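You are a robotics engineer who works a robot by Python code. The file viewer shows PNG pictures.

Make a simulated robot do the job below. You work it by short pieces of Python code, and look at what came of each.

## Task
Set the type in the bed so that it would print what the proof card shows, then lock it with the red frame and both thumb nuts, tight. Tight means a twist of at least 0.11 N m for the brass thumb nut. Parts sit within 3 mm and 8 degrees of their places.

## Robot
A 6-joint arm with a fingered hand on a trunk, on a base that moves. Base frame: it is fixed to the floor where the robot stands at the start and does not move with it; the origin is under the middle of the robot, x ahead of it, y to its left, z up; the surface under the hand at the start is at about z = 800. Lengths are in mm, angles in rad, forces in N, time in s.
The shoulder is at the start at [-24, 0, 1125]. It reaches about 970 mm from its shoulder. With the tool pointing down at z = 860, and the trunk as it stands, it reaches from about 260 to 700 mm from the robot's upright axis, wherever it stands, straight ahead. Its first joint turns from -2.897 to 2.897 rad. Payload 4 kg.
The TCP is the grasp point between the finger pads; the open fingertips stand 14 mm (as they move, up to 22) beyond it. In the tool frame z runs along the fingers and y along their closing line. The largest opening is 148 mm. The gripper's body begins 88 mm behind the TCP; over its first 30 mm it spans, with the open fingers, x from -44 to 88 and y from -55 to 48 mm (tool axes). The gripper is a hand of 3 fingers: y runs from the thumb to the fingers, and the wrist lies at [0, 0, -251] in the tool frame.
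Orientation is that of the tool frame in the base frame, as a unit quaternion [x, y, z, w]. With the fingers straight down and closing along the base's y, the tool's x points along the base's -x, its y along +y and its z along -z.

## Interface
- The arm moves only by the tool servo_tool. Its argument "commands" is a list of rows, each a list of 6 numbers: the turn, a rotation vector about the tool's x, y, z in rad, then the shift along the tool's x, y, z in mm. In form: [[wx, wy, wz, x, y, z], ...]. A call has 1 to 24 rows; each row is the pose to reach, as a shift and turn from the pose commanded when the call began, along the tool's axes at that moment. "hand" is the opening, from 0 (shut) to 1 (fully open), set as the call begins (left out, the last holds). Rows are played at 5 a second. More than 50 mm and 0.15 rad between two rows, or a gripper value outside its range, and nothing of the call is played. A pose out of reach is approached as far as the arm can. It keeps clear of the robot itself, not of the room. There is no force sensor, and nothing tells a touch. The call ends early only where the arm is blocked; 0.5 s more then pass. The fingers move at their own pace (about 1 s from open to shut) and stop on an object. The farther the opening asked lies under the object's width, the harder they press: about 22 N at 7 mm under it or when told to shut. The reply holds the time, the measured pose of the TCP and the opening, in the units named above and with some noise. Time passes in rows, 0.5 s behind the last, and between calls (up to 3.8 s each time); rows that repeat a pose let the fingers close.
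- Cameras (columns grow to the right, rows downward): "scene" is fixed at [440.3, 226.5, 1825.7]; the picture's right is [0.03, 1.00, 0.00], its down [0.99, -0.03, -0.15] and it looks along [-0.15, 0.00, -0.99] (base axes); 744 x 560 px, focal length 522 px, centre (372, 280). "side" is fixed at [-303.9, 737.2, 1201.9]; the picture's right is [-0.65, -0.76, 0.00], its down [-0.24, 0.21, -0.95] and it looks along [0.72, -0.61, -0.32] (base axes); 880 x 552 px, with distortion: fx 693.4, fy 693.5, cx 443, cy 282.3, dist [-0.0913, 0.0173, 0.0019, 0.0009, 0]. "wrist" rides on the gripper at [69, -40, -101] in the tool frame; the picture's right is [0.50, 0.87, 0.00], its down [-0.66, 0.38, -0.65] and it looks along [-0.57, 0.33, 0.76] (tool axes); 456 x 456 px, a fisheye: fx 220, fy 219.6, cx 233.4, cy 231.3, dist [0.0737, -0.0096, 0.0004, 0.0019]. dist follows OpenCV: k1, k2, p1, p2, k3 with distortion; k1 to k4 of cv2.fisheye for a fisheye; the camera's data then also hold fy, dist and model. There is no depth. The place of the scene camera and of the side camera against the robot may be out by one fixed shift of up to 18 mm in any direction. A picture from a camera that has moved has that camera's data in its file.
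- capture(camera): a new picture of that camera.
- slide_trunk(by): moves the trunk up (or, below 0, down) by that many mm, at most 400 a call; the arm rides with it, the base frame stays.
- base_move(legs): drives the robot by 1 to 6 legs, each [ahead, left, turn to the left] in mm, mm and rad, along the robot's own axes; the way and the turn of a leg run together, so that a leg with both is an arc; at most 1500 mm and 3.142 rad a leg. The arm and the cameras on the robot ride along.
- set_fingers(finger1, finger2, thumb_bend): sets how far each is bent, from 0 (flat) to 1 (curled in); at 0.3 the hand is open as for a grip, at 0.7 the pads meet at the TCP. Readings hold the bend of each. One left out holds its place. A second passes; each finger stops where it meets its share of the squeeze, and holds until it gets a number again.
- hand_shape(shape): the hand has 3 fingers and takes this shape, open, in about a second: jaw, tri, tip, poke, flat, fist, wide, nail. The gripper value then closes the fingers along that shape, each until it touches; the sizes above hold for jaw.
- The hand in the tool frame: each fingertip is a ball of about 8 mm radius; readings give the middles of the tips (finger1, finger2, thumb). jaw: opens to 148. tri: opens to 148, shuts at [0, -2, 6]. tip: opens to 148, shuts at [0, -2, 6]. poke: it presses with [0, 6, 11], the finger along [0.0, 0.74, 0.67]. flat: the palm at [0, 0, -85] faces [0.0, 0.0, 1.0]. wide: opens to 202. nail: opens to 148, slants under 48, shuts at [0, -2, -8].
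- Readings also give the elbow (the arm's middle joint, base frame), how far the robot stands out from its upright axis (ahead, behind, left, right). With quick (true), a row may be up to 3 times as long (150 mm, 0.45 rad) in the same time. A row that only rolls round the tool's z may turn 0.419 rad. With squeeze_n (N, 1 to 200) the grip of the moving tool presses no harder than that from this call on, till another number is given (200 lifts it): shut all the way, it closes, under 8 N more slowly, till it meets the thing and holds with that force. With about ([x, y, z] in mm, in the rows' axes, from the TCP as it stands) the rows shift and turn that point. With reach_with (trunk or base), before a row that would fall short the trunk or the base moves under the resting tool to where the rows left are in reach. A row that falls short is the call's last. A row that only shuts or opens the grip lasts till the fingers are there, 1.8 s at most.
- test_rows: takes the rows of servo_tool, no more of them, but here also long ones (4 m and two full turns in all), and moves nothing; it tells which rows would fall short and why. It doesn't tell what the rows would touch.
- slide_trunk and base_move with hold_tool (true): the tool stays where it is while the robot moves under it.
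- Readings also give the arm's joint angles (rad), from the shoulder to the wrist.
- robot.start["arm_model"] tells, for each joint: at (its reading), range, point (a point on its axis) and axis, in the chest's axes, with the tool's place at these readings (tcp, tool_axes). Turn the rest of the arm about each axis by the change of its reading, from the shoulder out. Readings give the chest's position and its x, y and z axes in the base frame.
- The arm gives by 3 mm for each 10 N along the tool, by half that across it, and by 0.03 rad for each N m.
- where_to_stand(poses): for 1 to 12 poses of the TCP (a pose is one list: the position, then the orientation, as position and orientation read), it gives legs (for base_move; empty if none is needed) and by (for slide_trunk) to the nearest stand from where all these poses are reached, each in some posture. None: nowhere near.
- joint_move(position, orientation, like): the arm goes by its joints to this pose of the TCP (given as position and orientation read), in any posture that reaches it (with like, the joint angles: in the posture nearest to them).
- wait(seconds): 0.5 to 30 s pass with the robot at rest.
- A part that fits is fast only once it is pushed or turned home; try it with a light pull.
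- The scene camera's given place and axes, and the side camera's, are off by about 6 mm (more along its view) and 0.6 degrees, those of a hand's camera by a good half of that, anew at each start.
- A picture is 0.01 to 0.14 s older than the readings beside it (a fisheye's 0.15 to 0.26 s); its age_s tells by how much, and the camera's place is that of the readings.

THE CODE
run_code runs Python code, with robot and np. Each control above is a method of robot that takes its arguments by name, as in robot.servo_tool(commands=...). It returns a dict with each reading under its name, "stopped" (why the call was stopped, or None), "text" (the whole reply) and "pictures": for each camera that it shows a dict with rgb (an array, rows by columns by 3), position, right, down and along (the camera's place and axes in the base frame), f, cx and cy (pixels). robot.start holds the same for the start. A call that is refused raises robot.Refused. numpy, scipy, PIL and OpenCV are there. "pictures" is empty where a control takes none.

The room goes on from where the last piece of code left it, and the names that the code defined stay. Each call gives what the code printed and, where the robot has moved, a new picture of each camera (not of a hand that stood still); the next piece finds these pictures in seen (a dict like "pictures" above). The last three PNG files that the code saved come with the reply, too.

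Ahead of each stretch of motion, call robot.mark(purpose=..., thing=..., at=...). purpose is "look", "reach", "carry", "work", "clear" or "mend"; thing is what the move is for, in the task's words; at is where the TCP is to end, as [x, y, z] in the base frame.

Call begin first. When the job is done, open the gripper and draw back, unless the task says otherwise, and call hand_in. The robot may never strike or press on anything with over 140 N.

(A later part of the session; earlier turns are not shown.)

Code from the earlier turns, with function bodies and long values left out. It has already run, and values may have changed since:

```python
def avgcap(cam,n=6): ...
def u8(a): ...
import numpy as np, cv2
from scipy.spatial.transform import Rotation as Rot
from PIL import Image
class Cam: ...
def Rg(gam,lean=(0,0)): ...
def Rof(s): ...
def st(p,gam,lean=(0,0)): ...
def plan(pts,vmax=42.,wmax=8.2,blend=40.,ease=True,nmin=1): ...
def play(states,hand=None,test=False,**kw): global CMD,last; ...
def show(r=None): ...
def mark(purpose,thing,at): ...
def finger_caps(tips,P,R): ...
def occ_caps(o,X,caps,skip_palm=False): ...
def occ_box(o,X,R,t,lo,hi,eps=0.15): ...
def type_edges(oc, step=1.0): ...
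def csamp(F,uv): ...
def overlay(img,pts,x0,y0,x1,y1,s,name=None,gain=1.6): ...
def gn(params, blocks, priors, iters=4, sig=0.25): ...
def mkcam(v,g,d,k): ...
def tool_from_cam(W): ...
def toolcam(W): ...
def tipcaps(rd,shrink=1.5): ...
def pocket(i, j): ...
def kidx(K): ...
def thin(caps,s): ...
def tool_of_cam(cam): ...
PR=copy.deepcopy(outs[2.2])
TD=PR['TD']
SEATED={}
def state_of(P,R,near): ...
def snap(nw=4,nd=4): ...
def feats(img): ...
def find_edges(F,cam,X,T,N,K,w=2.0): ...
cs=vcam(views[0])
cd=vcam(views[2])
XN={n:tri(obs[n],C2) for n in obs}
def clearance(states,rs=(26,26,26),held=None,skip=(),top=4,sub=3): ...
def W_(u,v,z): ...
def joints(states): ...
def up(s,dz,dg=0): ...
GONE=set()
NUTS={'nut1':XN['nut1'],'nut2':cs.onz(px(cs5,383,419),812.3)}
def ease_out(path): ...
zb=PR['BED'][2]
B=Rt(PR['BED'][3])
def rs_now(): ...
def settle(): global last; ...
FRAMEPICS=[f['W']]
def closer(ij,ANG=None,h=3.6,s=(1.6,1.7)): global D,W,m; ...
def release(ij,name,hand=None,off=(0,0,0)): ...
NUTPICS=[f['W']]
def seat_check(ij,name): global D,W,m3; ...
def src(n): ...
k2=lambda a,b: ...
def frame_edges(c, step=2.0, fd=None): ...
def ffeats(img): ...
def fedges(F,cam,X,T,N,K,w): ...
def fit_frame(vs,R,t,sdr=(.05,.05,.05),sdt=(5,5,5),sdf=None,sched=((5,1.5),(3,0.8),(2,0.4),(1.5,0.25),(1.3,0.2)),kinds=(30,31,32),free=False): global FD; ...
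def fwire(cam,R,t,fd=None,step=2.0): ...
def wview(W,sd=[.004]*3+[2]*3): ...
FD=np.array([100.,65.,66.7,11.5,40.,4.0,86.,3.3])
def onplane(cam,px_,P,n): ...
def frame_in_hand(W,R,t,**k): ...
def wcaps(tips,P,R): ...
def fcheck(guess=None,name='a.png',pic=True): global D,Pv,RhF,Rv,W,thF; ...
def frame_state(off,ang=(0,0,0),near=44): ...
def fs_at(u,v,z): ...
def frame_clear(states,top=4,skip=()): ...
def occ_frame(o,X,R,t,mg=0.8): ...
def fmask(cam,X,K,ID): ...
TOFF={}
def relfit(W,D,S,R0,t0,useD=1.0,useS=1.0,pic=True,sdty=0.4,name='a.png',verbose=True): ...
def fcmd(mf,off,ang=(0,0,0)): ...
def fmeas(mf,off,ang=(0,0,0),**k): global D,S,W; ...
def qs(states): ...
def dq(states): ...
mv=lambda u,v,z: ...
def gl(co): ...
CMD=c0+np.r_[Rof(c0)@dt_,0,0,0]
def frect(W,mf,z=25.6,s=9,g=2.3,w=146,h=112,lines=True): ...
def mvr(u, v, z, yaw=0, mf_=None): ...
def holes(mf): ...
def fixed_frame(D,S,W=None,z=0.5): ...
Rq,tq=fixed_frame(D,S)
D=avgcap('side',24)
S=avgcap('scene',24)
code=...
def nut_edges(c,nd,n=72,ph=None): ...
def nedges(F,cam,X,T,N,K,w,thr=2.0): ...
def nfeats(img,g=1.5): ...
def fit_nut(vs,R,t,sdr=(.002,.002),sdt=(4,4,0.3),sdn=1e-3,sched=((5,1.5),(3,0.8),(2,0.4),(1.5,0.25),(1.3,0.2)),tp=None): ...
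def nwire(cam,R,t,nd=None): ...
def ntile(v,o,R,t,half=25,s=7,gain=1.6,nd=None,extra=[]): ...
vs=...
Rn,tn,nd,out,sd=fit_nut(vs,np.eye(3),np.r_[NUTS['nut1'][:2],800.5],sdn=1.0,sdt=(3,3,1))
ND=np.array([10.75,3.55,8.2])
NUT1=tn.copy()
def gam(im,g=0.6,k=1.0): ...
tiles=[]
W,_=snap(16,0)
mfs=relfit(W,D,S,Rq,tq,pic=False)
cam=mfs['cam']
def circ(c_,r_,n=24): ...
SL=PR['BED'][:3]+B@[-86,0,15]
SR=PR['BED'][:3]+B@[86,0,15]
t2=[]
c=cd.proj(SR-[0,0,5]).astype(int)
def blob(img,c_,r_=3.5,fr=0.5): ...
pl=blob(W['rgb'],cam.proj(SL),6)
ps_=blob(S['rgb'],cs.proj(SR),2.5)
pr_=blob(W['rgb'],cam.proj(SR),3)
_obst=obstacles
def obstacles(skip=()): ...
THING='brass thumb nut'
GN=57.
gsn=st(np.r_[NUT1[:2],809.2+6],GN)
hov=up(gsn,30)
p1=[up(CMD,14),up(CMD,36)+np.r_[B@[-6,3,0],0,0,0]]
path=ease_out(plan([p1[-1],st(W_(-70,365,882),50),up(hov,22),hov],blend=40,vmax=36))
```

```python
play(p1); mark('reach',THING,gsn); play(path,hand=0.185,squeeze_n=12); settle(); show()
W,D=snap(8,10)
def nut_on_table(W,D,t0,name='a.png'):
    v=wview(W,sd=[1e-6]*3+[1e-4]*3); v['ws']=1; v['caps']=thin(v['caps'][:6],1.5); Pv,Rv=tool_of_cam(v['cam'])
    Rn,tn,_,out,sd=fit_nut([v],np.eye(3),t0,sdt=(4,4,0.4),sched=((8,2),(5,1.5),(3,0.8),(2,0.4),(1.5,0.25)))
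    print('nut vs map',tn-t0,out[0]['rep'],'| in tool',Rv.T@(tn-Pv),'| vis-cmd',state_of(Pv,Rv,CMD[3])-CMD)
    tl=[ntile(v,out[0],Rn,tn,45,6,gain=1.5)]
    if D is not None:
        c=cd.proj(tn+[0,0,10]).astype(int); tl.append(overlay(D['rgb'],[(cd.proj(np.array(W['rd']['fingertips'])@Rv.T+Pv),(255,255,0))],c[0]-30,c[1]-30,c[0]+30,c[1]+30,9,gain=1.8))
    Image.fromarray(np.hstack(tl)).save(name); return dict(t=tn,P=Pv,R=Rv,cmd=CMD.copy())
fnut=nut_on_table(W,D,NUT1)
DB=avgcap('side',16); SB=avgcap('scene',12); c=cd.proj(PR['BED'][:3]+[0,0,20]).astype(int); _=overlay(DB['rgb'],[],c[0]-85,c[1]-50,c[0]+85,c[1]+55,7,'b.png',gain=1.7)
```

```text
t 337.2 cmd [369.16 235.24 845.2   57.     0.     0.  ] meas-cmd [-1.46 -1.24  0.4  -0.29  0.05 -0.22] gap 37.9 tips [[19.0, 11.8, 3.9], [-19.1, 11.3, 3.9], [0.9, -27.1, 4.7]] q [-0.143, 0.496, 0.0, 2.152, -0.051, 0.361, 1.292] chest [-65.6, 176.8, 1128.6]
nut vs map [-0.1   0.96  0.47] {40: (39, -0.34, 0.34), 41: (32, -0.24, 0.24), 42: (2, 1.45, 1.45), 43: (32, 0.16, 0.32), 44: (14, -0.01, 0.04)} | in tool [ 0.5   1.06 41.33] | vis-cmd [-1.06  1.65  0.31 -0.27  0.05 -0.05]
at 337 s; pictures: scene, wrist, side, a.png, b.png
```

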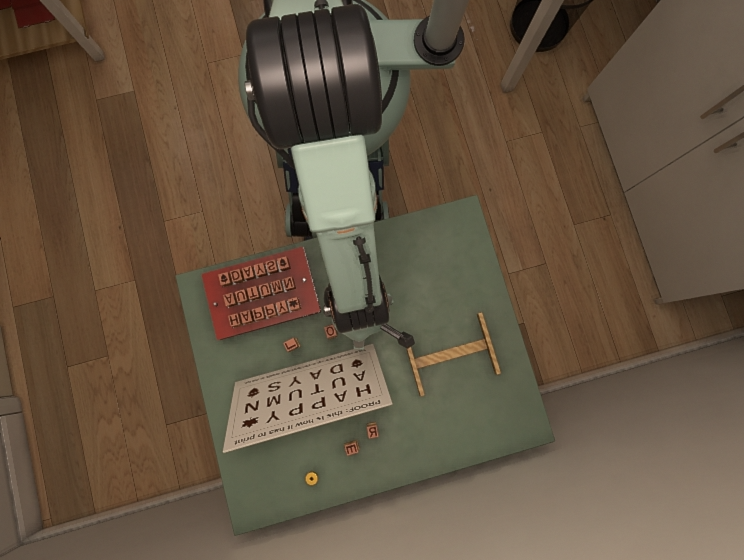

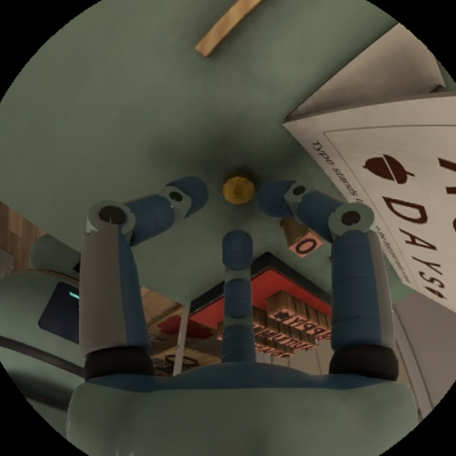

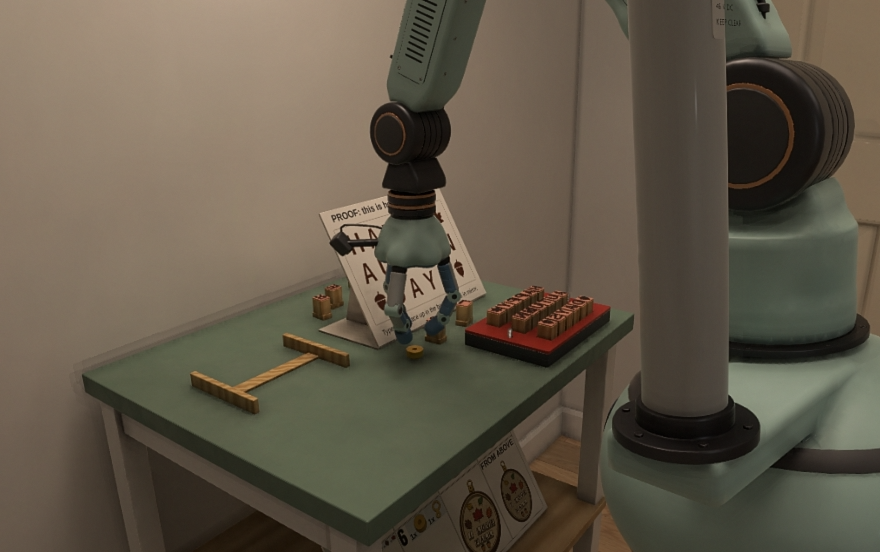

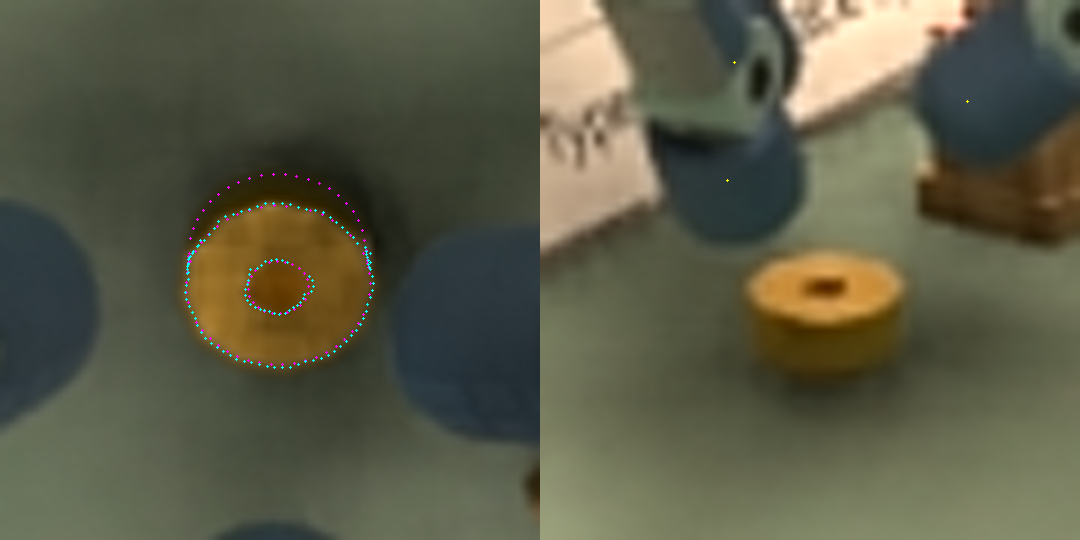

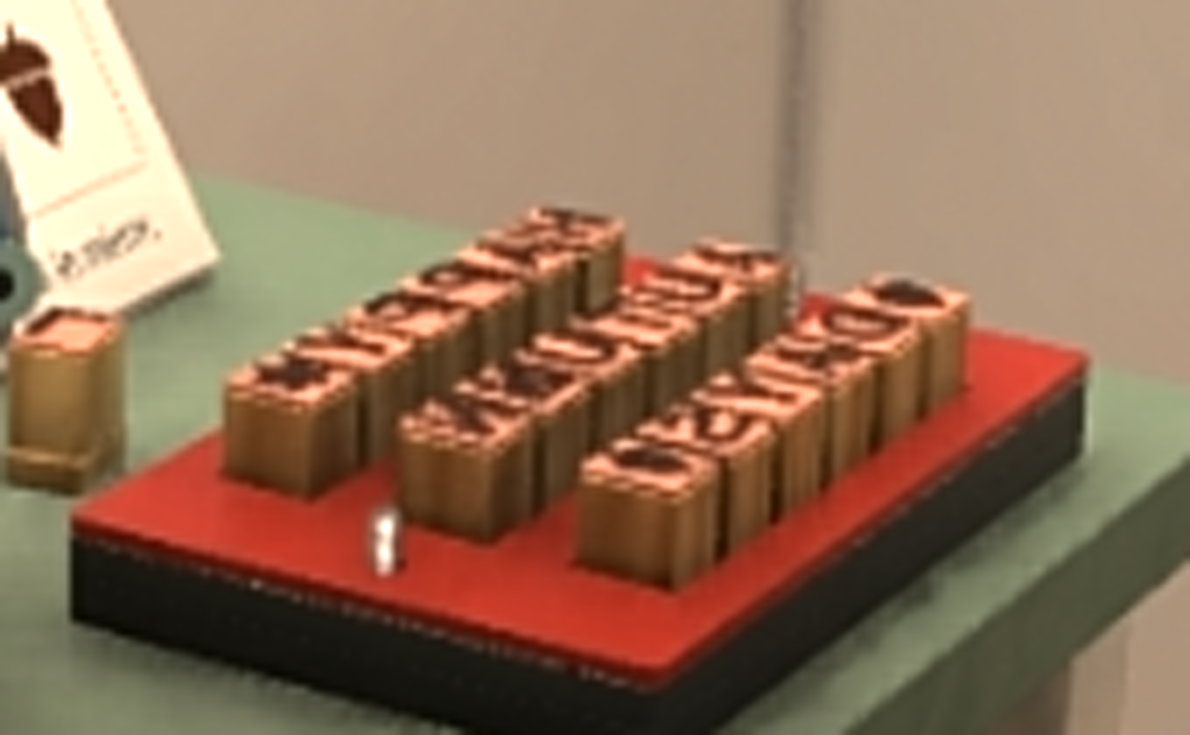

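```python
def nut_state(side,g,zball,d=0.,du=0,dv=0):
    # hand over a stud, ball centres zball above the bed, nut d mm from the axis toward the two fingers
    R_=Rg(g); p_=PR['BED'][:3]+B@[side*86+du,dv,zball]; return st(p_-R_@[0,d,5.0],g)
def rs_for(d,rc=17.3): rf=(d+np.sqrt(d*d-4*(d*d-rc*rc)))/2; return (rf,rf,rc-d)
for d_ in(-2,0,3.5,6):
    for zb_ in(13,17,20,23):
        cl=[clearance([nut_state(-1,g_,zb_,d_)],rs_for(d_),skip=['stud-1','bed'],top=1)[0][1][0] for g_ in(44,49,54,59,64,74)]
        op=clearance([nut_state(-1,44,zb_,d_)],np.array(rs_for(d_))+4.5,skip=['stud-1','bed'],top=1)[0][1][0]
        print(d_,zb_,cl,'open',op)
```

```text
-2 13 [-7.2, -6.9, -5.0, -3.1, -5.1, -8.9] open -9.4
-2 17 [-6.2, -5.9, -4.3, -3.1, -5.1, -8.9] open -7.1
-2 20 [-3.7, -3.5, -2.4, -3.1, -5.1, -8.9] open -5.0
-2 23 [-1.2, -1.0, -1.1, -3.0, -5.0, -7.7] open -2.5
0 13 [-6.1, -7.3, -6.0, -4.1, -3.5, -7.4] open -7.8
0 17 [-5.1, -6.1, -5.1, -3.4, -3.5, -7.4] open -5.7
0 20 [-2.9, -3.5, -2.9, -1.6, -3.5, -7.4] open -4.0
0 23 [-0.6, -1.0, -0.5, -1.4, -3.4, -7.0] open -1.8
3.5 13 [-3.2, -5.6, -6.9, -5.8, -3.9, -4.6] open -4.9
3.5 17 [-2.5, -4.6, -5.6, -4.8, -3.1, -4.6] open -3.2
3.5 20 [-0.8, -2.4, -3.1, -2.5, -1.3, -4.6] open -1.6
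3.5 23 [1.3, 0.0, -0.6, -0.3, -0.4, -4.4] open 0.3
6 13 [-1.0, -3.5, -5.7, -6.5, -5.1, -2.4] open -2.6
6 17 [-0.4, -2.7, -4.5, -5.1, -4.0, -2.4] open -1.3
6 20 [1.1, -0.9, -2.3, -2.7, -1.9, -2.4] open 0.4
6 23 [3.0, 1.4, 0.2, -0.2, 0.2, -2.2] open 2.1
at 337 s; pictures: none, as the robot has not moved
```

```python
GN=44.1; DN=6.8; tN=0.5*(fnut['t']+NUT1); err=fnut['P']-fnut['cmd'][:3]
gsn=st(np.r_[(tN-Rg(GN)@[0,DN,0])[:2]-0.6*err[:2],815.0],GN); c0=CMD.copy(); k=lambda a,b:gsn+(c0-gsn)*[a,a,b,a,a,a]
rows=[k(0.45,0.85),k(0,0.5),k(0,0.17),k(0,0.02),gsn]; print(clearance(rows,(28,28,33),skip=['nut1'],top=4))
play(rows,hand=0.235); settle(); show(); W,D=snap(8,8); fnut=nut_on_table(W,D,tN)
```

```text
[('table', (0.5, 4.0, 0)), ('card', (12.3, 4.0, 5)), ('stand', (25.6, 0.0, 11)), ('O', (29.1, 3.7, 8))]
t 338.9 cmd [368.09 241.32 815.    44.1    0.     0.  ] meas-cmd [-1.69 -1.62  1.5   0.04  0.01 -0.11] gap 47.5 tips [[28.4, 15.8, 6.3], [-27.9, 15.5, 5.5], [-0.5, -31.3, 5.7]] q [-0.155, 0.571, 0.0, 2.143, -0.07, 0.295, 1.543] chest [-65.6, 176.8, 1128.6]
nut vs map [ 0.64 -1.18  0.85] {40: (39, -0.42, 0.42), 41: (30, -0.46, 0.46), 42: (6, -0.73, 0.73), 43: (36, -0.26, 0.26), 44: (14, 0.12, 0.54)} | in tool [ 0.6   6.84 12.06] | vis-cmd [-0.6  -0.28  1.85  0.02 -0.07 -0.02]
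at 339 s; pictures: scene, wrist, side, a.png
```

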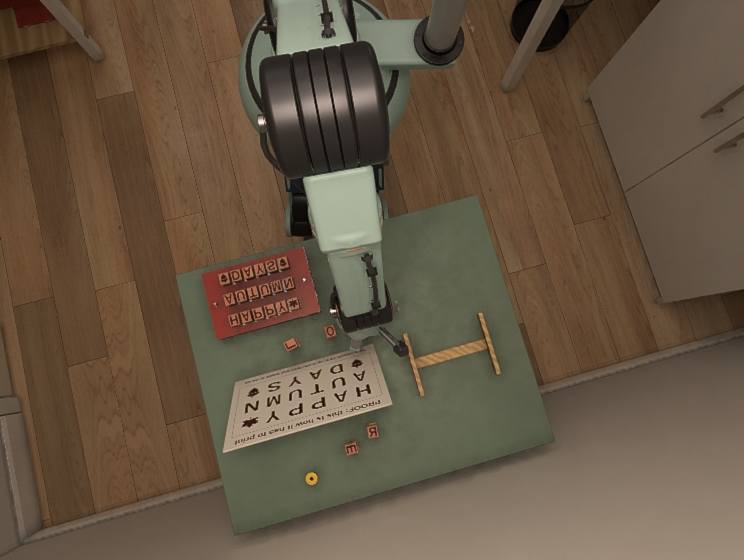

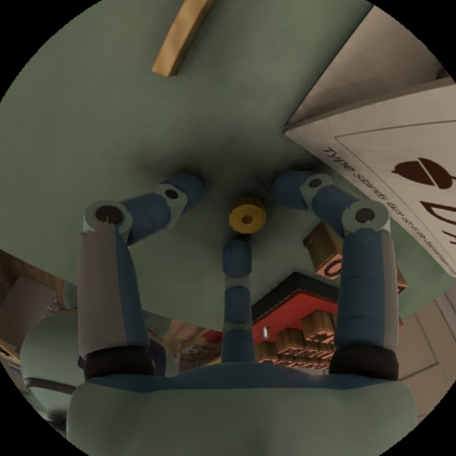

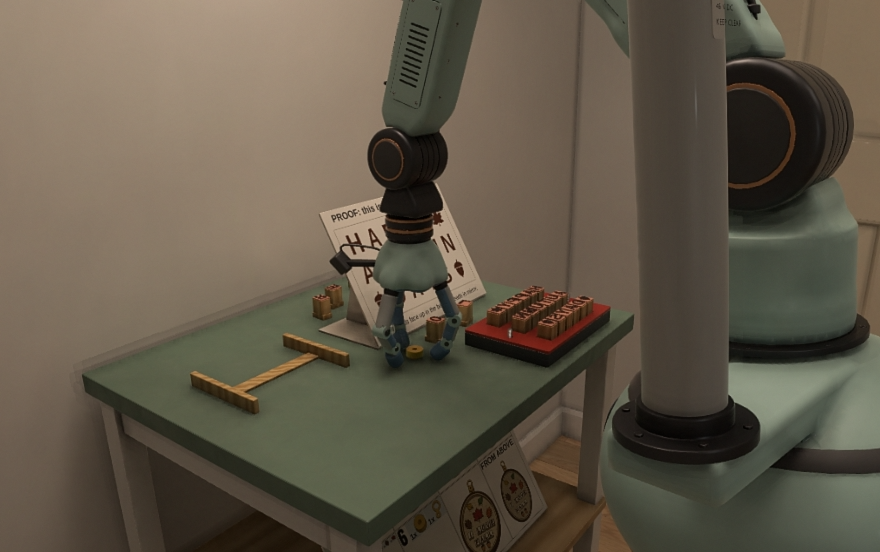

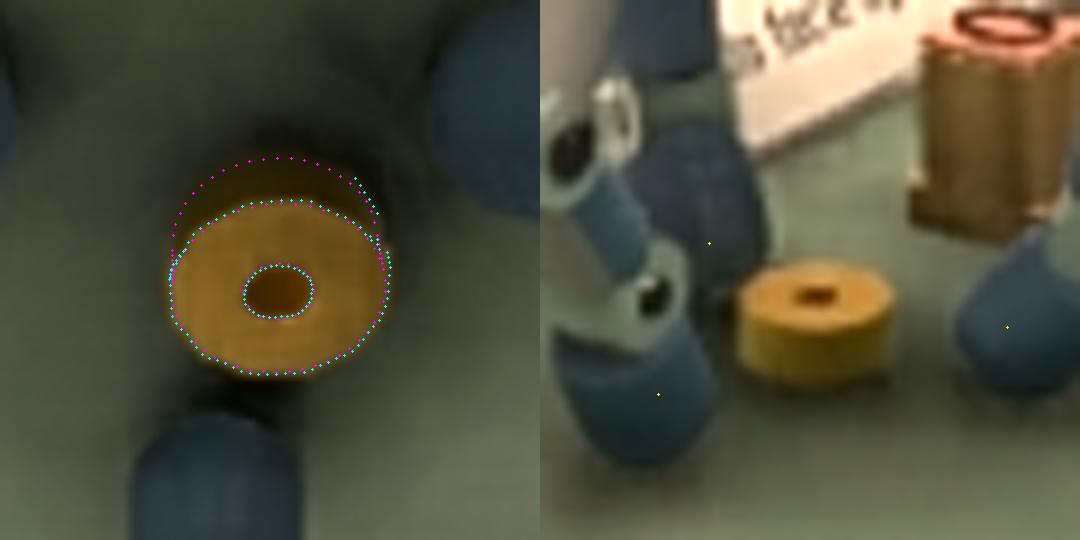

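```python
g2=CMD+np.r_[Rof(CMD)@[0.4,0,0],0,0,0]; g2[2]-=1.0
play([g2])
bend=lambda r_:0.3+(82-r_)/185.
mark('carry',THING,up(g2,40))
last=robot.set_fingers(finger1=bend(17.0),finger2=bend(17.0),thumb_bend=bend(10.3)); show(); print(last['bend'])
play([up(g2,4),up(g2,16),up(g2,32),up(g2,40)]); settle(); show()
def nut_in_hand(W,D,t0,R0_=None,name='a.png'):
    Ru=np.diag([1.,-1,-1]) if R0_ is None else R0_; tc_=toolcam(W); v=dict(rgb=W['rgb'],cam=tc_,caps=tipcaps(W['rd'],2.8)); Pv,Rv=tool_from_cam(W)
    Rn,tn,_,out,sd=fit_nut([v],Ru,t0,sdr=(.06,.06),sdt=(3,3,1.5),sched=((8,2),(5,1.5),(3,0.8),(2,0.4),(1.5,0.25)))
    print('nut in tool: head bottom',tn,'top',tn+Rn@[0,0,ND[2]],'tilt',np.degrees(Rn[:2,2]),out[0]['rep'],'sd',sd['x'])
    tl=[ntile(v,out[0],Rn,tn,45,6,gain=1.8)]
    if D is not None:
        c=cd.proj(Pv+Rv@tn).astype(int); tl.append(overlay(D['rgb'],[(nwire(cd,Rv@Rn,Pv+Rv@tn)[::3],(255,0,255))],c[0]-22,c[1]-25,c[0]+23,c[1]+20,12,gain=2))
    Image.fromarray(np.hstack(tl)).save(name); return Rn,tn
ND[0]=10.9; W,D=snap(10,16); RhN,thN=nut_in_hand(W,D,np.array([0,6,10.5]))
```

```text
t 340.8 cmd [368.48 241.42 814.    44.1    0.     0.  ] meas-cmd [-0.08 -0.22  3.7   0.15  0.47 -0.06] gap 19.8 tips [[17.1, 8.6, 6.9], [-17.4, 9.5, 7.1], [0.3, -20.4, 8.7]] q [-0.154, 0.569, 0.0, 2.143, -0.042, 0.297, 1.515] chest [-65.9, 176.9, 1128.6]
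[0.63, 0.64, 0.66]
t 342.6 cmd [368.48 241.42 854.    44.1    0.     0.  ] meas-cmd [-2.18 -0.12  0.1   0.15 -0.11 -0.01] gap 12.8 tips [[16.3, 8.8, 5.6], [-17.2, 8.9, 5.6], [0.1, -12.5, 7.6]] q [-0.159, 0.473, 0.0, 2.157, -0.056, 0.379, 1.532] chest [-65.6, 176.8, 1128.6]
nut in tool: head bottom [ 0.8   6.31 11.82] top [0.53 6.25 3.62] tilt [-1.9  -0.43] {40: (13, 0.07, 0.09), 41: (18, -0.01, 0.15), 42: (7, -0.3, 0.3), 43: (36, -0.24, 0.24), 44: (3, 0.28, 0.28)} sd [0.02 0.02 0.65 0.4  0.86]
at 343 s; pictures: scene, wrist, side, a.png
```

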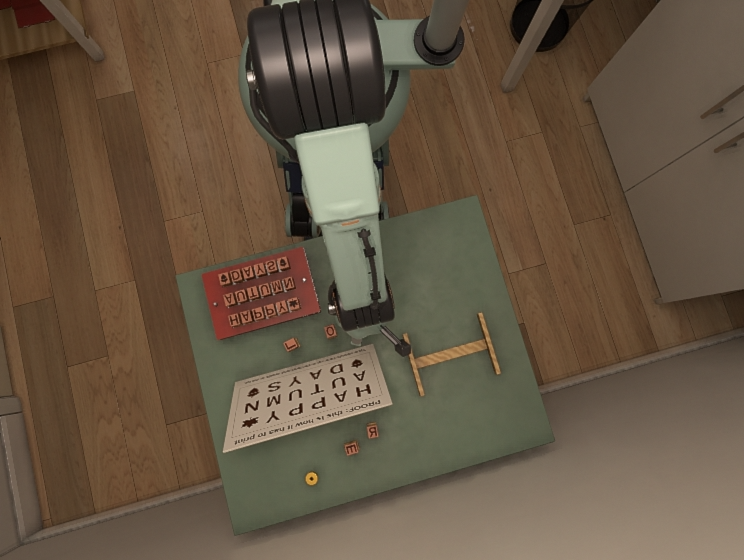

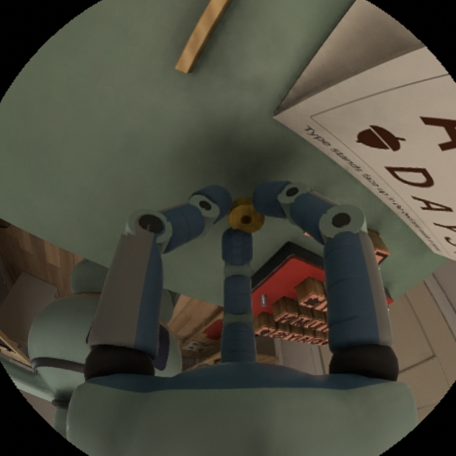

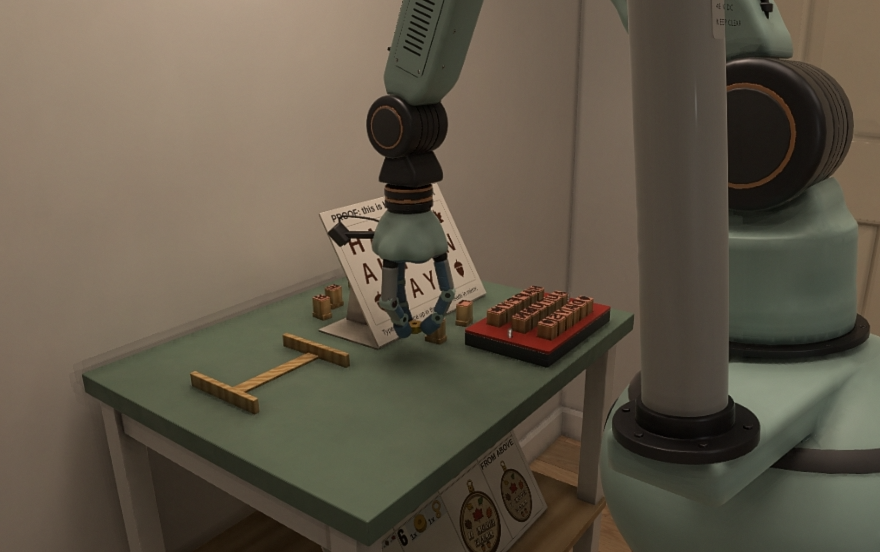

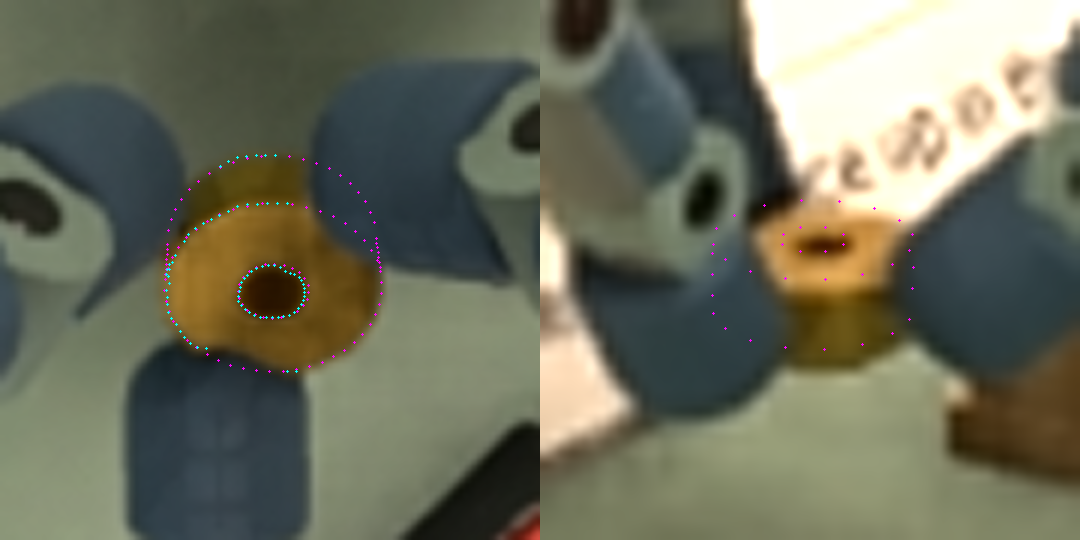

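```python
GONE.add('nut1') if isinstance(GONE,set) else GONE.append('nut1')
ND[2]=8.7; thN=np.array([0.3,6.5,12.8]); SIDE=-1; STUD={-1:np.array([-85.8,0.0]),1:np.array([85.9,0.0])}
def over_stud(side,g,z,du=0,dv=0,lean=(0,0)): return st(PR['BED'][:3]+B@np.r_[STUD[side]+[du,dv],z]-Rg(g,lean)@thN,g,lean)
end=over_stud(SIDE,GN,21.0)
path=np.vstack([plan([CMD,st(W_(-105,345,868),GN),up(end,12)+np.r_[B@[-4,0,0],0,0,0],up(end,6)],vmax=36,blend=30),[up(end,2),up(end,0.3),end]])
print(len(path),clearance(path,(19.3,19.3,12.5),top=4),joints(path))
mark('carry',THING,up(end,-9)); play(path); settle(); show(); W,D=snap(12,20); S=avgcap('scene',6)
c=cd.proj(PR['BED'][:3]+B@[-86,0,18]).astype(int)
Image.fromarray(np.hstack([overlay(W['rgb'],[],185,140,305,260,6,gain=2.2),overlay(D['rgb'],[],c[0]-24,c[1]-24,c[0]+24,c[1]+24,15,gain=2)])).save('a.png')
```

```text
9 [('(2, 5)', (7.1, 8.0, 23)), ('(0, 5)', (7.2, 8.0, 4)), ('stud-1', (9.9, 8.0, 0)), ('(1, 5)', (10.0, 7.7, 1))] j4 2.19..2.40 j5 -0.05..0.07 j6 0.23..0.37 j7 1.14..1.51 err 0.0
t 344.9 cmd [293.05 138.04 854.74  44.1    0.     0.  ] meas-cmd [-1.55 -0.74  0.56  0.15 -0.11 -0.01] gap 12.8 tips [[16.3, 8.8, 5.6], [-17.2, 8.9, 5.6], [0.1, -12.5, 7.6]] q [0.117, 0.379, 0.0, 2.407, 0.073, 0.223, 1.136] chest [-65.6, 176.8, 1128.6]
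at 345 s; pictures: scene, wrist, side, a.png
```

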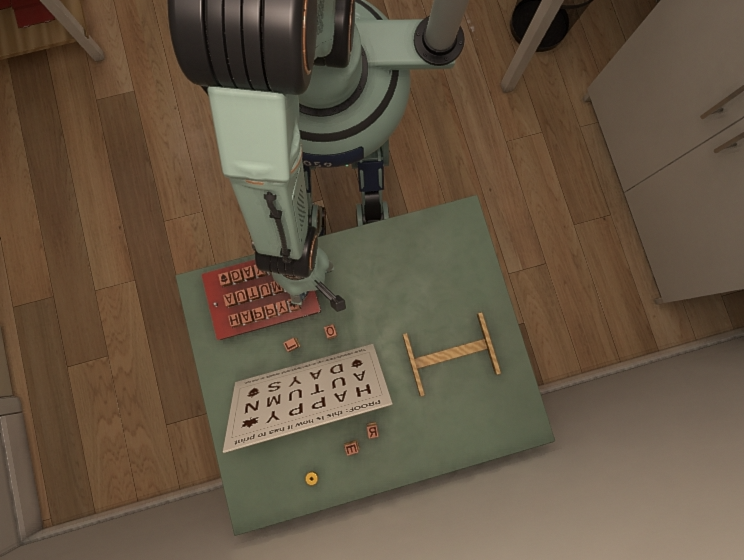

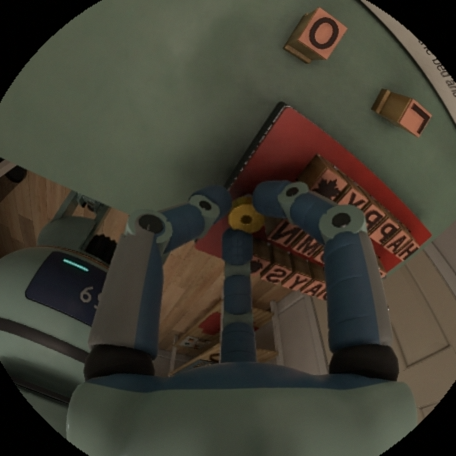

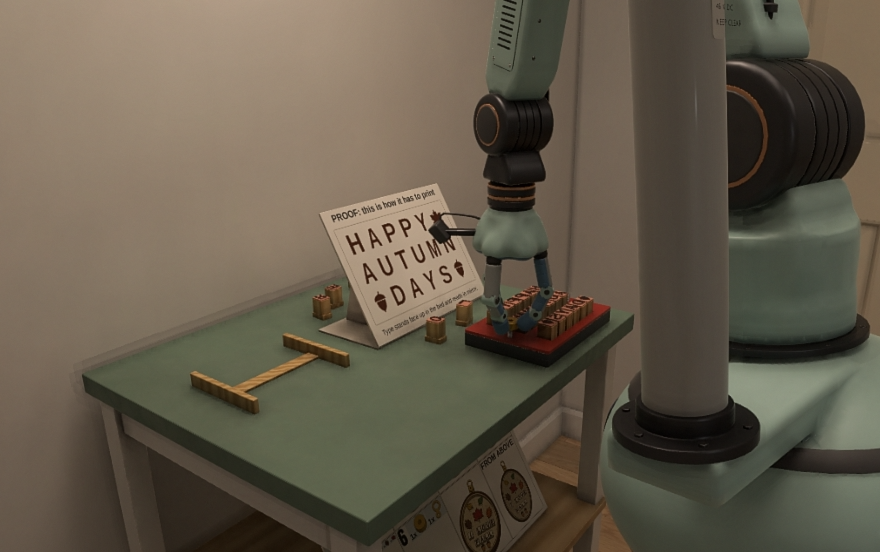

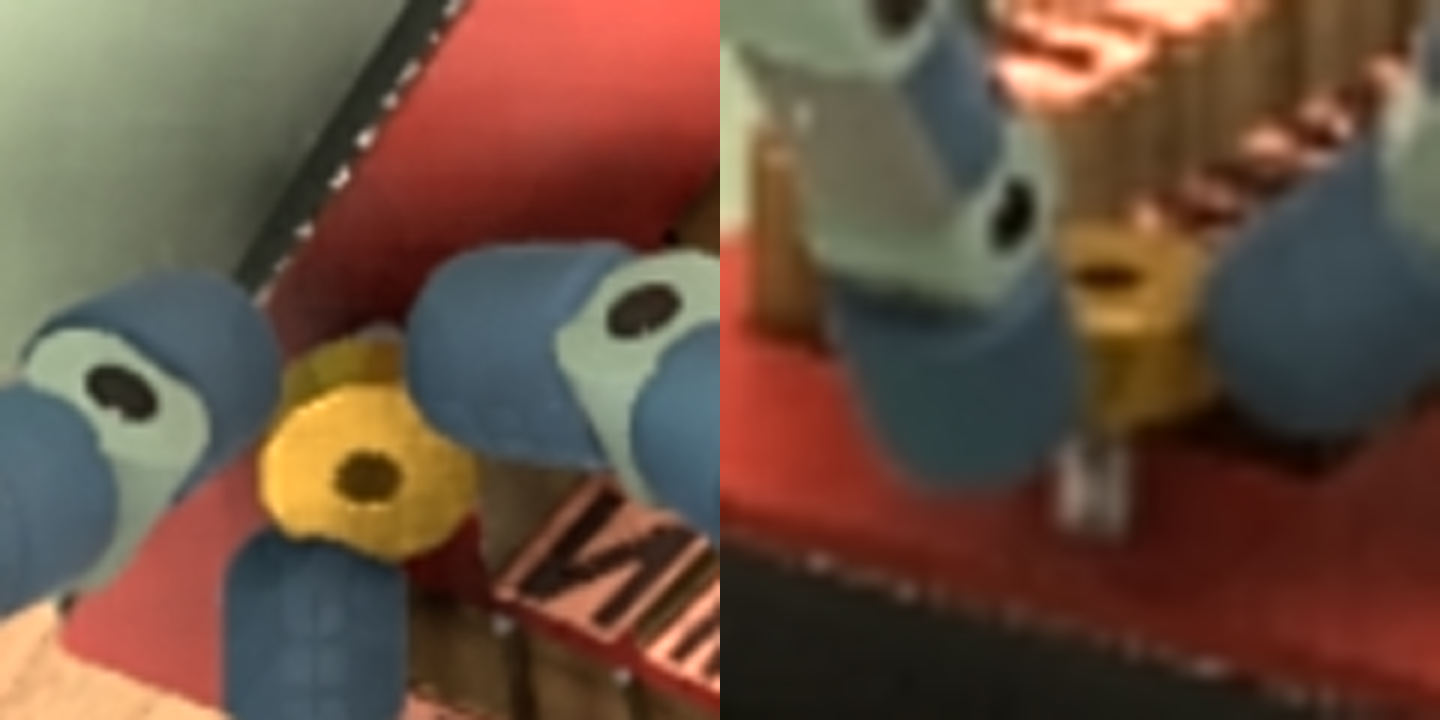

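```python
STUD={-1:np.array([-86.1,0.0]),1:np.array([86.0,0.0])}; FRW=(mfs['Rw'].copy(),mfs['tw'].copy()); TOFF.update(mfs['to'])
code='''
def cam_on_bed(W,guess=(-0.8,1.0,0.5),verbose=True,extra=None):
    cam0=mkcam(dict(c0=Cam(W),g='w'),PR['Gw'],np.zeros(6),PR['Kw']); F=feats(W['rgb']); FF=ffeats(W['rgb']); keys=sorted(SEATED); Q,s=FRW
    p={'c':np.zeros(6)}; base=np.array([pocket(*k)-[0,0,7.4]+B[:,:2]@TOFF.get(k,np.zeros(2)) for k in keys]); rd=W['rd']
    for w,sig in ((3.5,1.2),(2.5,0.6),(1.8,0.35),(1.4,0.22),(1.3,0.2)):
        cam=cam0.mod(p['c']); P2,R2=tool_of_cam(cam); caps=(extra or wcaps)(rd['fingertips'],P2,R2); bl=[]
        caps=caps+[(PR['BED'][:3]+B@[sd_*86,0,8],PR['BED'][:3]+B@[sd_*86,0,24],12.) for sd_ in(1,-1)]
        A,T,N,K,ID=frame_edges((cam.t-s)@Q); X=(A@FD)@Q.T+s; m=(ID<2)&(K<32)&~occ_caps(cam.t,X,caps)&((X-cam.t)@cam.R[:,2]>10)&((K==30)|(np.abs(((cam.t-X)*(N@Q.T)).sum(1))>25))
        for b_ in base: m&=~occ_box(cam.t,X,B,b_,[-10,-11.5,0],[10,11.5,34.3],0)
        X,T,N,K=X[m],T[m],N[m],K[m]; e=np.zeros((0,2)); f1=lambda c:np.zeros(0)
        if len(X)>3:
            e,nn,pk,ok=fedges(FF,cam,X,T@Q.T,N@Q.T,K,w); X,e,nn=X[ok],e[ok],nn[ok]
            def f1(c,X=X,e=e,nn=nn): return ((cam0.mod(c).proj(X)-e)*nn).sum(1)+0.05
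            bl.append((['c'],f1,0.1))
        XS=[];TS=[];NS=[];KS=[]
        for b_ in base:
            A,T,N,K=type_edges((cam.t-b_)@B,0.8); m=K<=1; XS.append((A@TD)[m]@B.T+b_); TS.append(T[m]@B.T); NS.append(N[m]@B.T); KS.append(K[m])
        X,T,N,K=map(np.concatenate,(XS,TS,NS,KS)); m=~occ_caps(cam.t,X,caps)&((X-cam.t)@cam.R[:,2]>10); X,T,N,K=X[m],T[m],N[m],K[m]
        e2,nn,pk,ok=find_edges(F,cam,X,T,N,K,min(w,2.2)); X,K,e2,nn=X[ok],K[ok],e2[ok],nn[ok]; b=PR['EBw'][kidx(K)]
        def f2(c,X=X,e=e2,nn=nn,b=b): return ((cam0.mod(c).proj(X)-e)*nn).sum(1)+b
        bl.append((['c'],f2,0.05)); sd=gn(p,bl,[('c',0,[.004]*3+[2.5]*3)],3,sig)
    cam=cam0.mod(p['c']); P2,R2=tool_of_cam(cam); md=lambda r:(len(r),round(float(np.median(np.abs(r))),2) if len(r) else 0)
    if verbose: print('cam on bed',md(f1(p['c'])),md(f2(p['c'])),'sd',sd['c'][3:],'vis-cmd',state_of(P2,R2,CMD[3])-CMD)
    return cam,P2,R2,np.vstack([e,e2])
def nut_at_stud(W,D,side,Rw,tw,useD=True,sdt=(2,2,1.5),sdr=(.04,.04),name='a.png',caps_fn=None,shr=2.8,kD=(40,41,42,43),sched=((4,1.2),(3,0.8),(2,0.4),(1.5,0.25))):
    cam,P2,R2,e=cam_on_bed(W); caps=thin((caps_fn or finger_caps)(W['rd']['fingertips'],P2,R2)[:6],shr); oth=[(B,pocket(*k_)-[0,0,7.4]) for k_ in SEATED]
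    if Rw is None: Rw,tw=R2@RhN,P2+R2@thN
    vs=[dict(rgb=W['rgb'],cam=cam,caps=caps,others=oth)]
    if useD: vs.append(dict(rgb=D['rgb'],cam=cd,caps=thin(caps,-1.0),others=oth,ws=0.6,kinds=kD))
    Rn,tn,_,out,sd=fit_nut(vs,Rw,tw,sdr=sdr,sdt=sdt,sched=sched); c_=PR['BED'][:3]+B@np.r_[STUD[side],0]; off=(tn-c_)@B; top=(tn+Rn@[0,0,ND[2]]-c_)@B
    print('nut bottom',off,'top',top,'tilt',np.degrees(Rn[:,2]@B)[:2],'sd',sd['x'][2:],[o['rep'] for o in out]); print('   in tool',R2.T@(tn-P2))
    stud=lambda c:[(c.proj(np.vstack([circ(c_+[0,0,4.4],2.5,16),circ(c_+[0,0,16],2.2,16)])),(255,255,0))]
    tl=[ntile(vs[0],out[0],Rn,tn,50,7,gain=2.0,extra=stud(cam)+[(e,(0,255,0))])]
    if D is not None:
        c=cd.proj(c_+[0,0,16]).astype(int); tl.append(overlay(D['rgb'],[(nwire(cd,Rn,tn)[::2],(255,0,255))]+([(out[1]['e'],(0,255,255))] if useD else [])+stud(cd),c[0]-17,c[1]-18,c[0]+18,c[1]+17,20,gain=2.2))
    Image.fromarray(np.hstack(tl)).save(name); return dict(Rw=Rn,tw=tn,off=off,top=top,P=P2,R=R2,cmd=CMD.copy(),cam=cam)
'''
open('lib12.py','w').write(code); exec(code)
RhN=np.diag([1.,-1,-1])
mn=nut_at_stud(W,D,SIDE,None,None,useD=False,name='b.png'); mn=nut_at_stud(W,D,SIDE,None,None)
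```

```text
cam on bed (42, 0.51) (421, 0.2) sd [0.28 0.38 0.26] vis-cmd [-1.6   2.06  0.55  0.2   0.06 -0.28]
nut bottom [-1.77 -1.09 21.35] top [-2.06 -1.25 30.04] tilt [-1.93 -1.08] sd [0.43 0.3  0.57] [{40: (29, -0.01, 0.12), 41: (18, 0.01, 0.16), 42: (11, -0.16, 0.16), 43: (36, -0.27, 0.29), 44: (3, 0.31, 0.31)}]
   in tool [ 0.18  6.81 13.  ]
cam on bed (42, 0.51) (421, 0.2) sd [0.28 0.38 0.26] vis-cmd [-1.6   2.06  0.55  0.2   0.06 -0.28]
nut bottom [-1.02 -1.91 19.96] top [-1.51 -2.11 28.64] tilt [-3.24 -1.32] sd [0.19 0.14 0.13] [{40: (25, -0.2, 0.2), 41: (18, 0.02, 0.21), 42: (11, -0.39, 0.39), 43: (36, -0.16, 0.18), 44: (3, 0.25, 0.25)}, {40: (13, -0.02, 0.09), 41: (8, -0.17, 0.17), 42: (12, 0.07, 0.12), 43: (33, -0.16, 0.19)}]
   in tool [-0.66  7.56 14.39]
at 345 s; pictures: b.png, a.png
```

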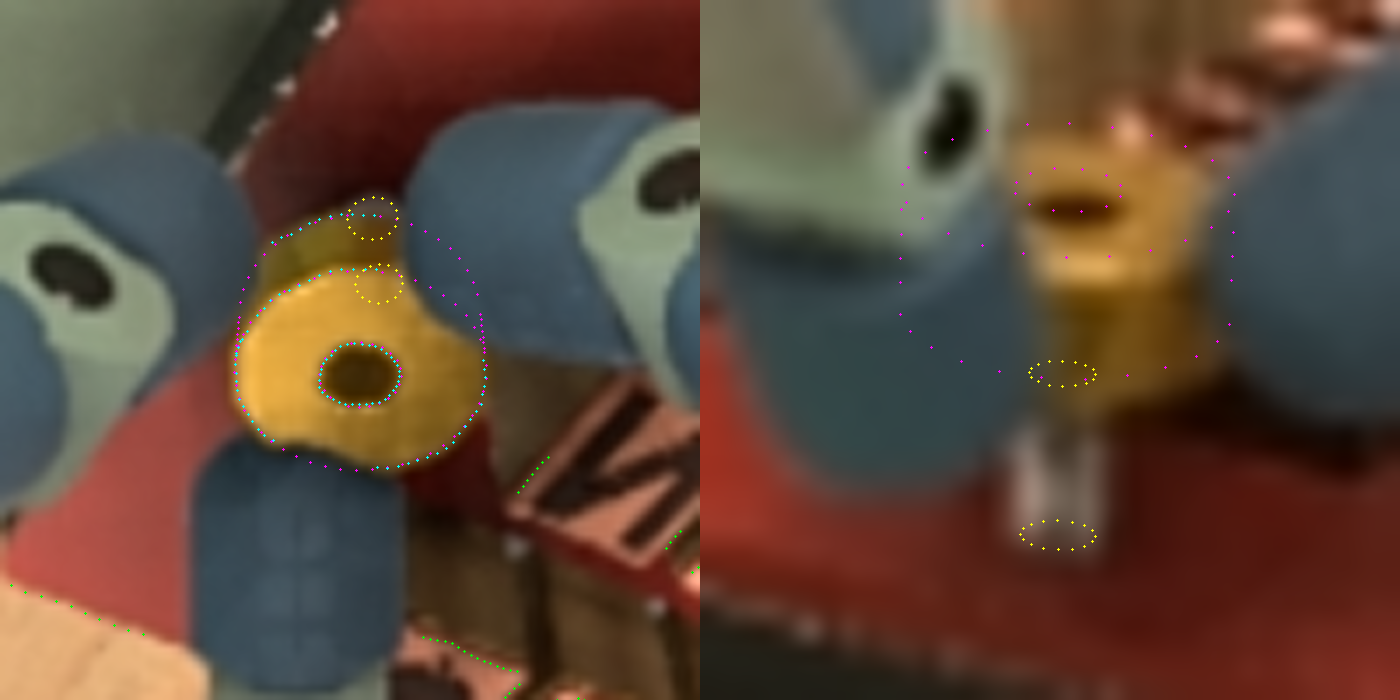

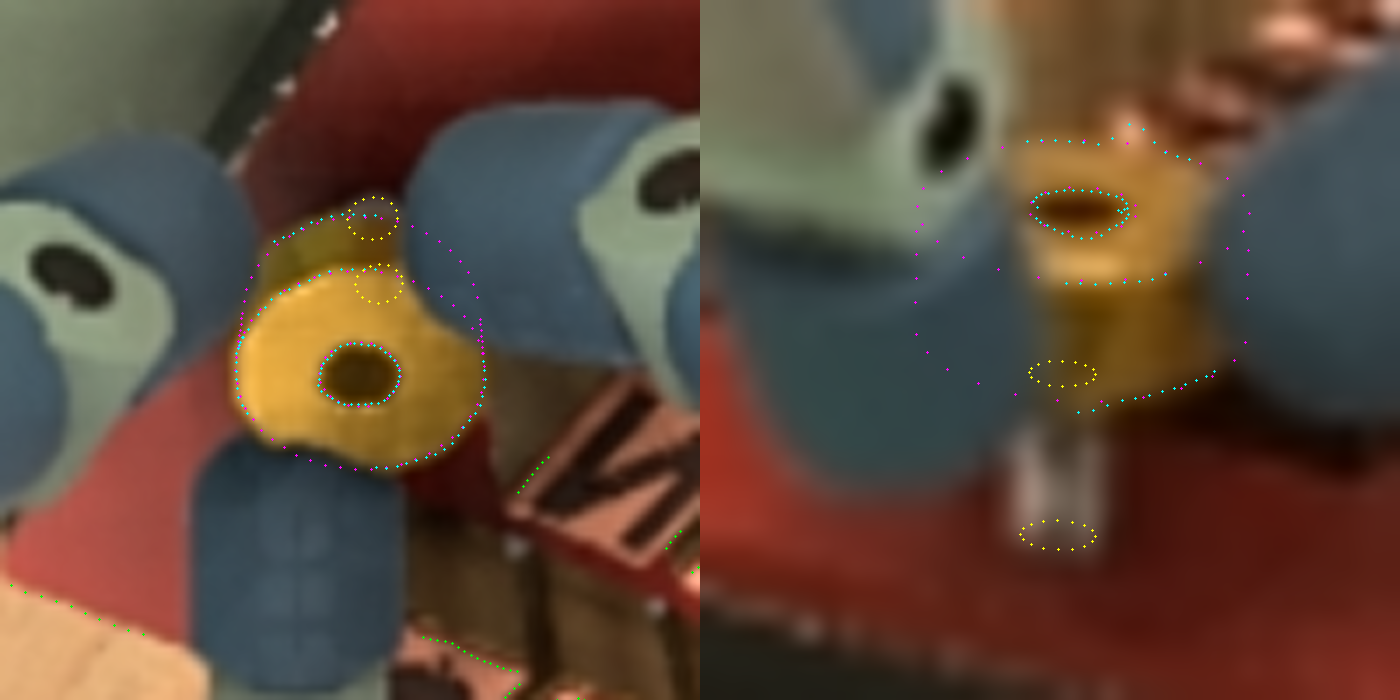

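```python
ND[0]=11.0; ND[1]=3.65; ND[2]=9.2
c0=CMD.copy(); d_=np.array([1.25,1.8,-1.5]); play([mv(*(d_*[1,1,0.4])),mv(*d_)]); settle(); show(); W,D=snap(12,20)
mn=nut_at_stud(W,D,SIDE,mn['Rw'],mn['tw']+B@d_-[0,0,0.5])
```

```text
t 346.0 cmd [295.1  137.27 853.24  44.1    0.     0.  ] meas-cmd [-0.6  -1.47  0.16  0.15 -0.11 -0.01] gap 12.8 tips [[16.3, 8.8, 5.6], [-17.2, 8.9, 5.6], [0.1, -12.5, 7.6]] q [0.119, 0.384, 0.0, 2.398, 0.073, 0.225, 1.133] chest [-65.6, 176.8, 1128.6]
cam on bed (40, 0.54) (418, 0.21) sd [0.29 0.4  0.27] vis-cmd [-0.93  1.75  1.08  0.16  0.   -0.25]
nut bottom [ 0.54  0.33 18.61] top [ 0.26  0.13 27.81] tilt [-1.79 -1.22] sd [0.19 0.14 0.13] [{40: (25, -0.14, 0.15), 41: (19, 0.01, 0.15), 42: (12, -0.01, 0.21), 43: (36, -0.31, 0.31), 44: (3, 0.13, 0.13)}, {40: (13, 0.18, 0.18), 41: (7, -0.3, 0.3), 42: (13, 0.41, 0.41), 43: (34, -0.14, 0.14)}]
   in tool [-0.78  7.4  14.77]
at 346 s; pictures: scene, wrist, side, a.png
```

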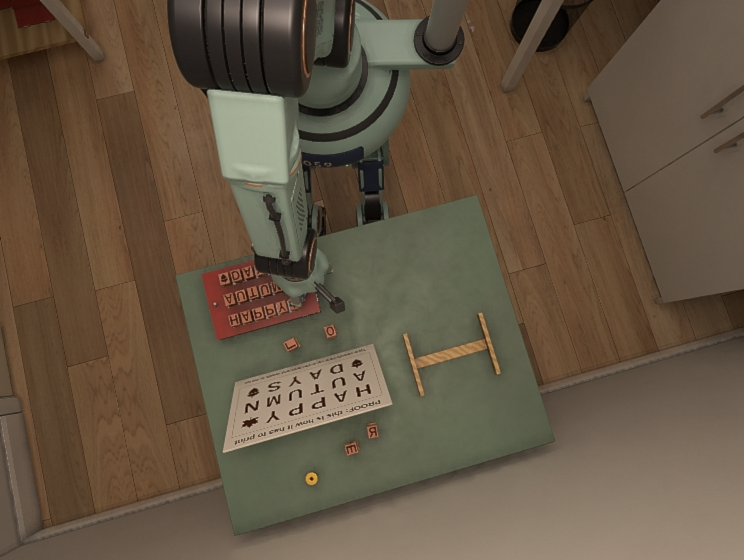

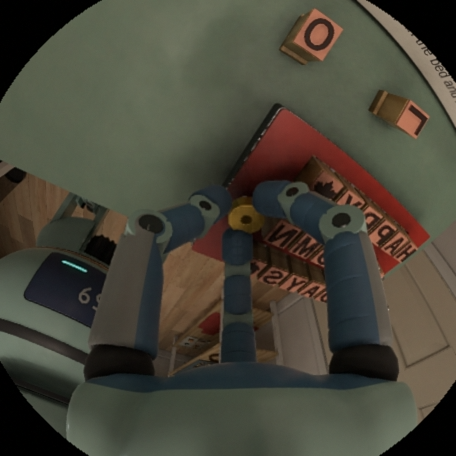

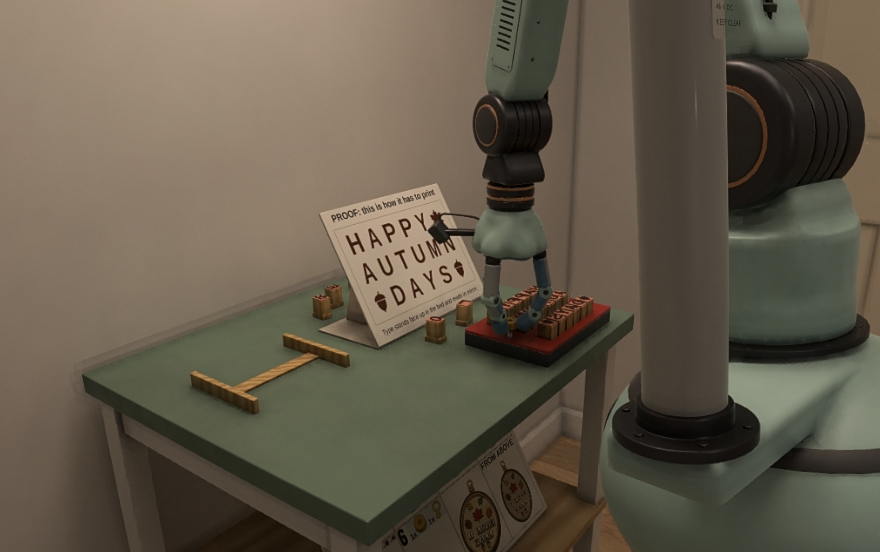

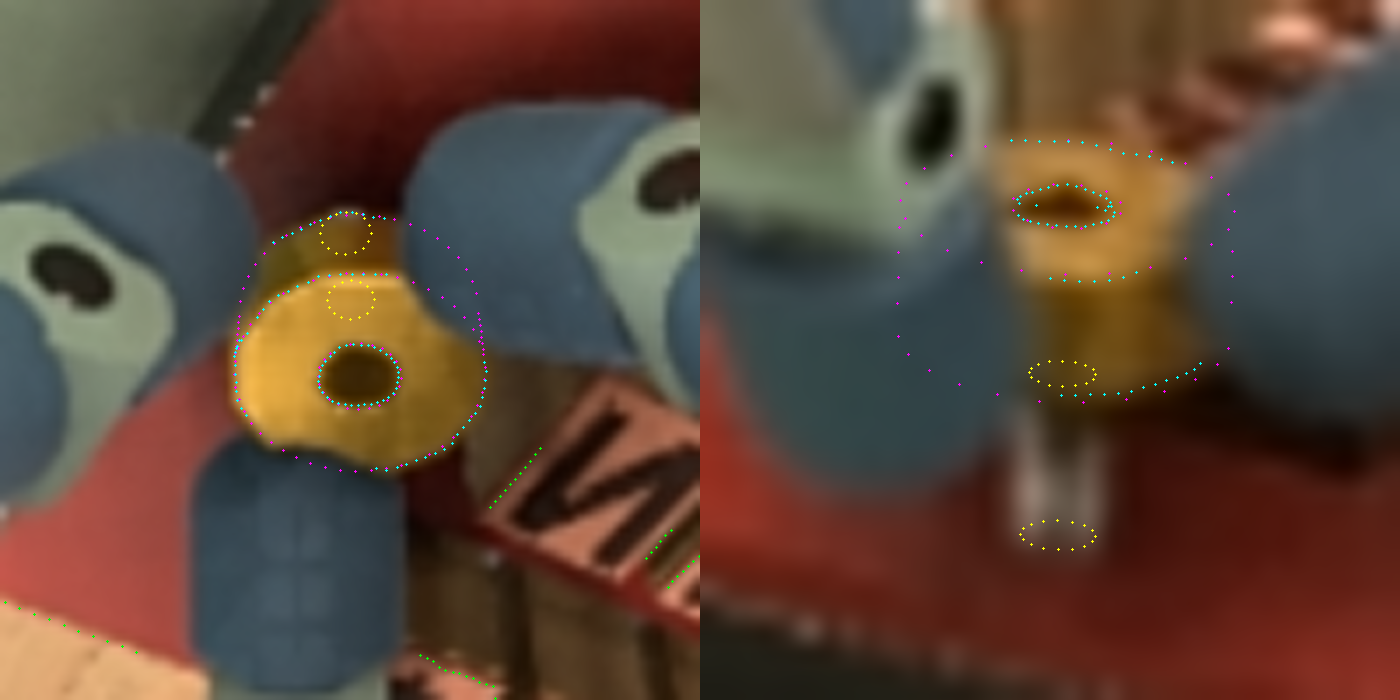

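```python
c0=CMD.copy(); play([mv(-0.35,-0.3,-1.2),mv(-0.35,-0.3,-2.8),mv(-0.35,-0.3,-4.4),mv(-0.35,-0.3,-5.5)]); settle(); show(); W,D=snap(12,20)
mn=nut_at_stud(W,D,SIDE,mn['Rw'],mn['tw']+B@[-0.35,-0.3,-4.5],sdt=(2,2,2.5),sched=((6,1.5),(4,1.2),(3,0.8),(2,0.4),(1.5,0.25)))
```

```text
t 347.5 cmd [294.73 137.54 847.74  44.1    0.     0.  ] meas-cmd [ 0.07 -0.64  1.26  0.15 -0.11 -0.01] gap 12.7 tips [[16.3, 8.8, 5.6], [-17.2, 8.9, 5.6], [0.1, -12.5, 7.6]] q [0.119, 0.401, 0.0, 2.398, 0.079, 0.209, 1.127] chest [-65.6, 176.8, 1128.6]
cam on bed (40, 0.5) (427, 0.17) sd [0.27 0.38 0.28] vis-cmd [-0.74  1.5   0.92  0.16 -0.06 -0.2 ]
nut bottom [ 0.24  0.17 13.19] top [ 0.03 -0.03 22.38] tilt [-1.31 -1.25] sd [0.19 0.14 0.13] [{40: (25, -0.03, 0.11), 41: (18, -0.07, 0.12), 42: (12, 0.14, 0.17), 43: (36, -0.35, 0.35), 44: (3, 0.15, 0.15)}, {40: (13, 0.12, 0.12), 41: (7, -0.48, 0.48), 42: (14, 0.21, 0.21), 43: (36, -0.2, 0.2)}]
   in tool [-0.74  7.14 14.54]
at 348 s; pictures: scene, wrist, side, a.png
```

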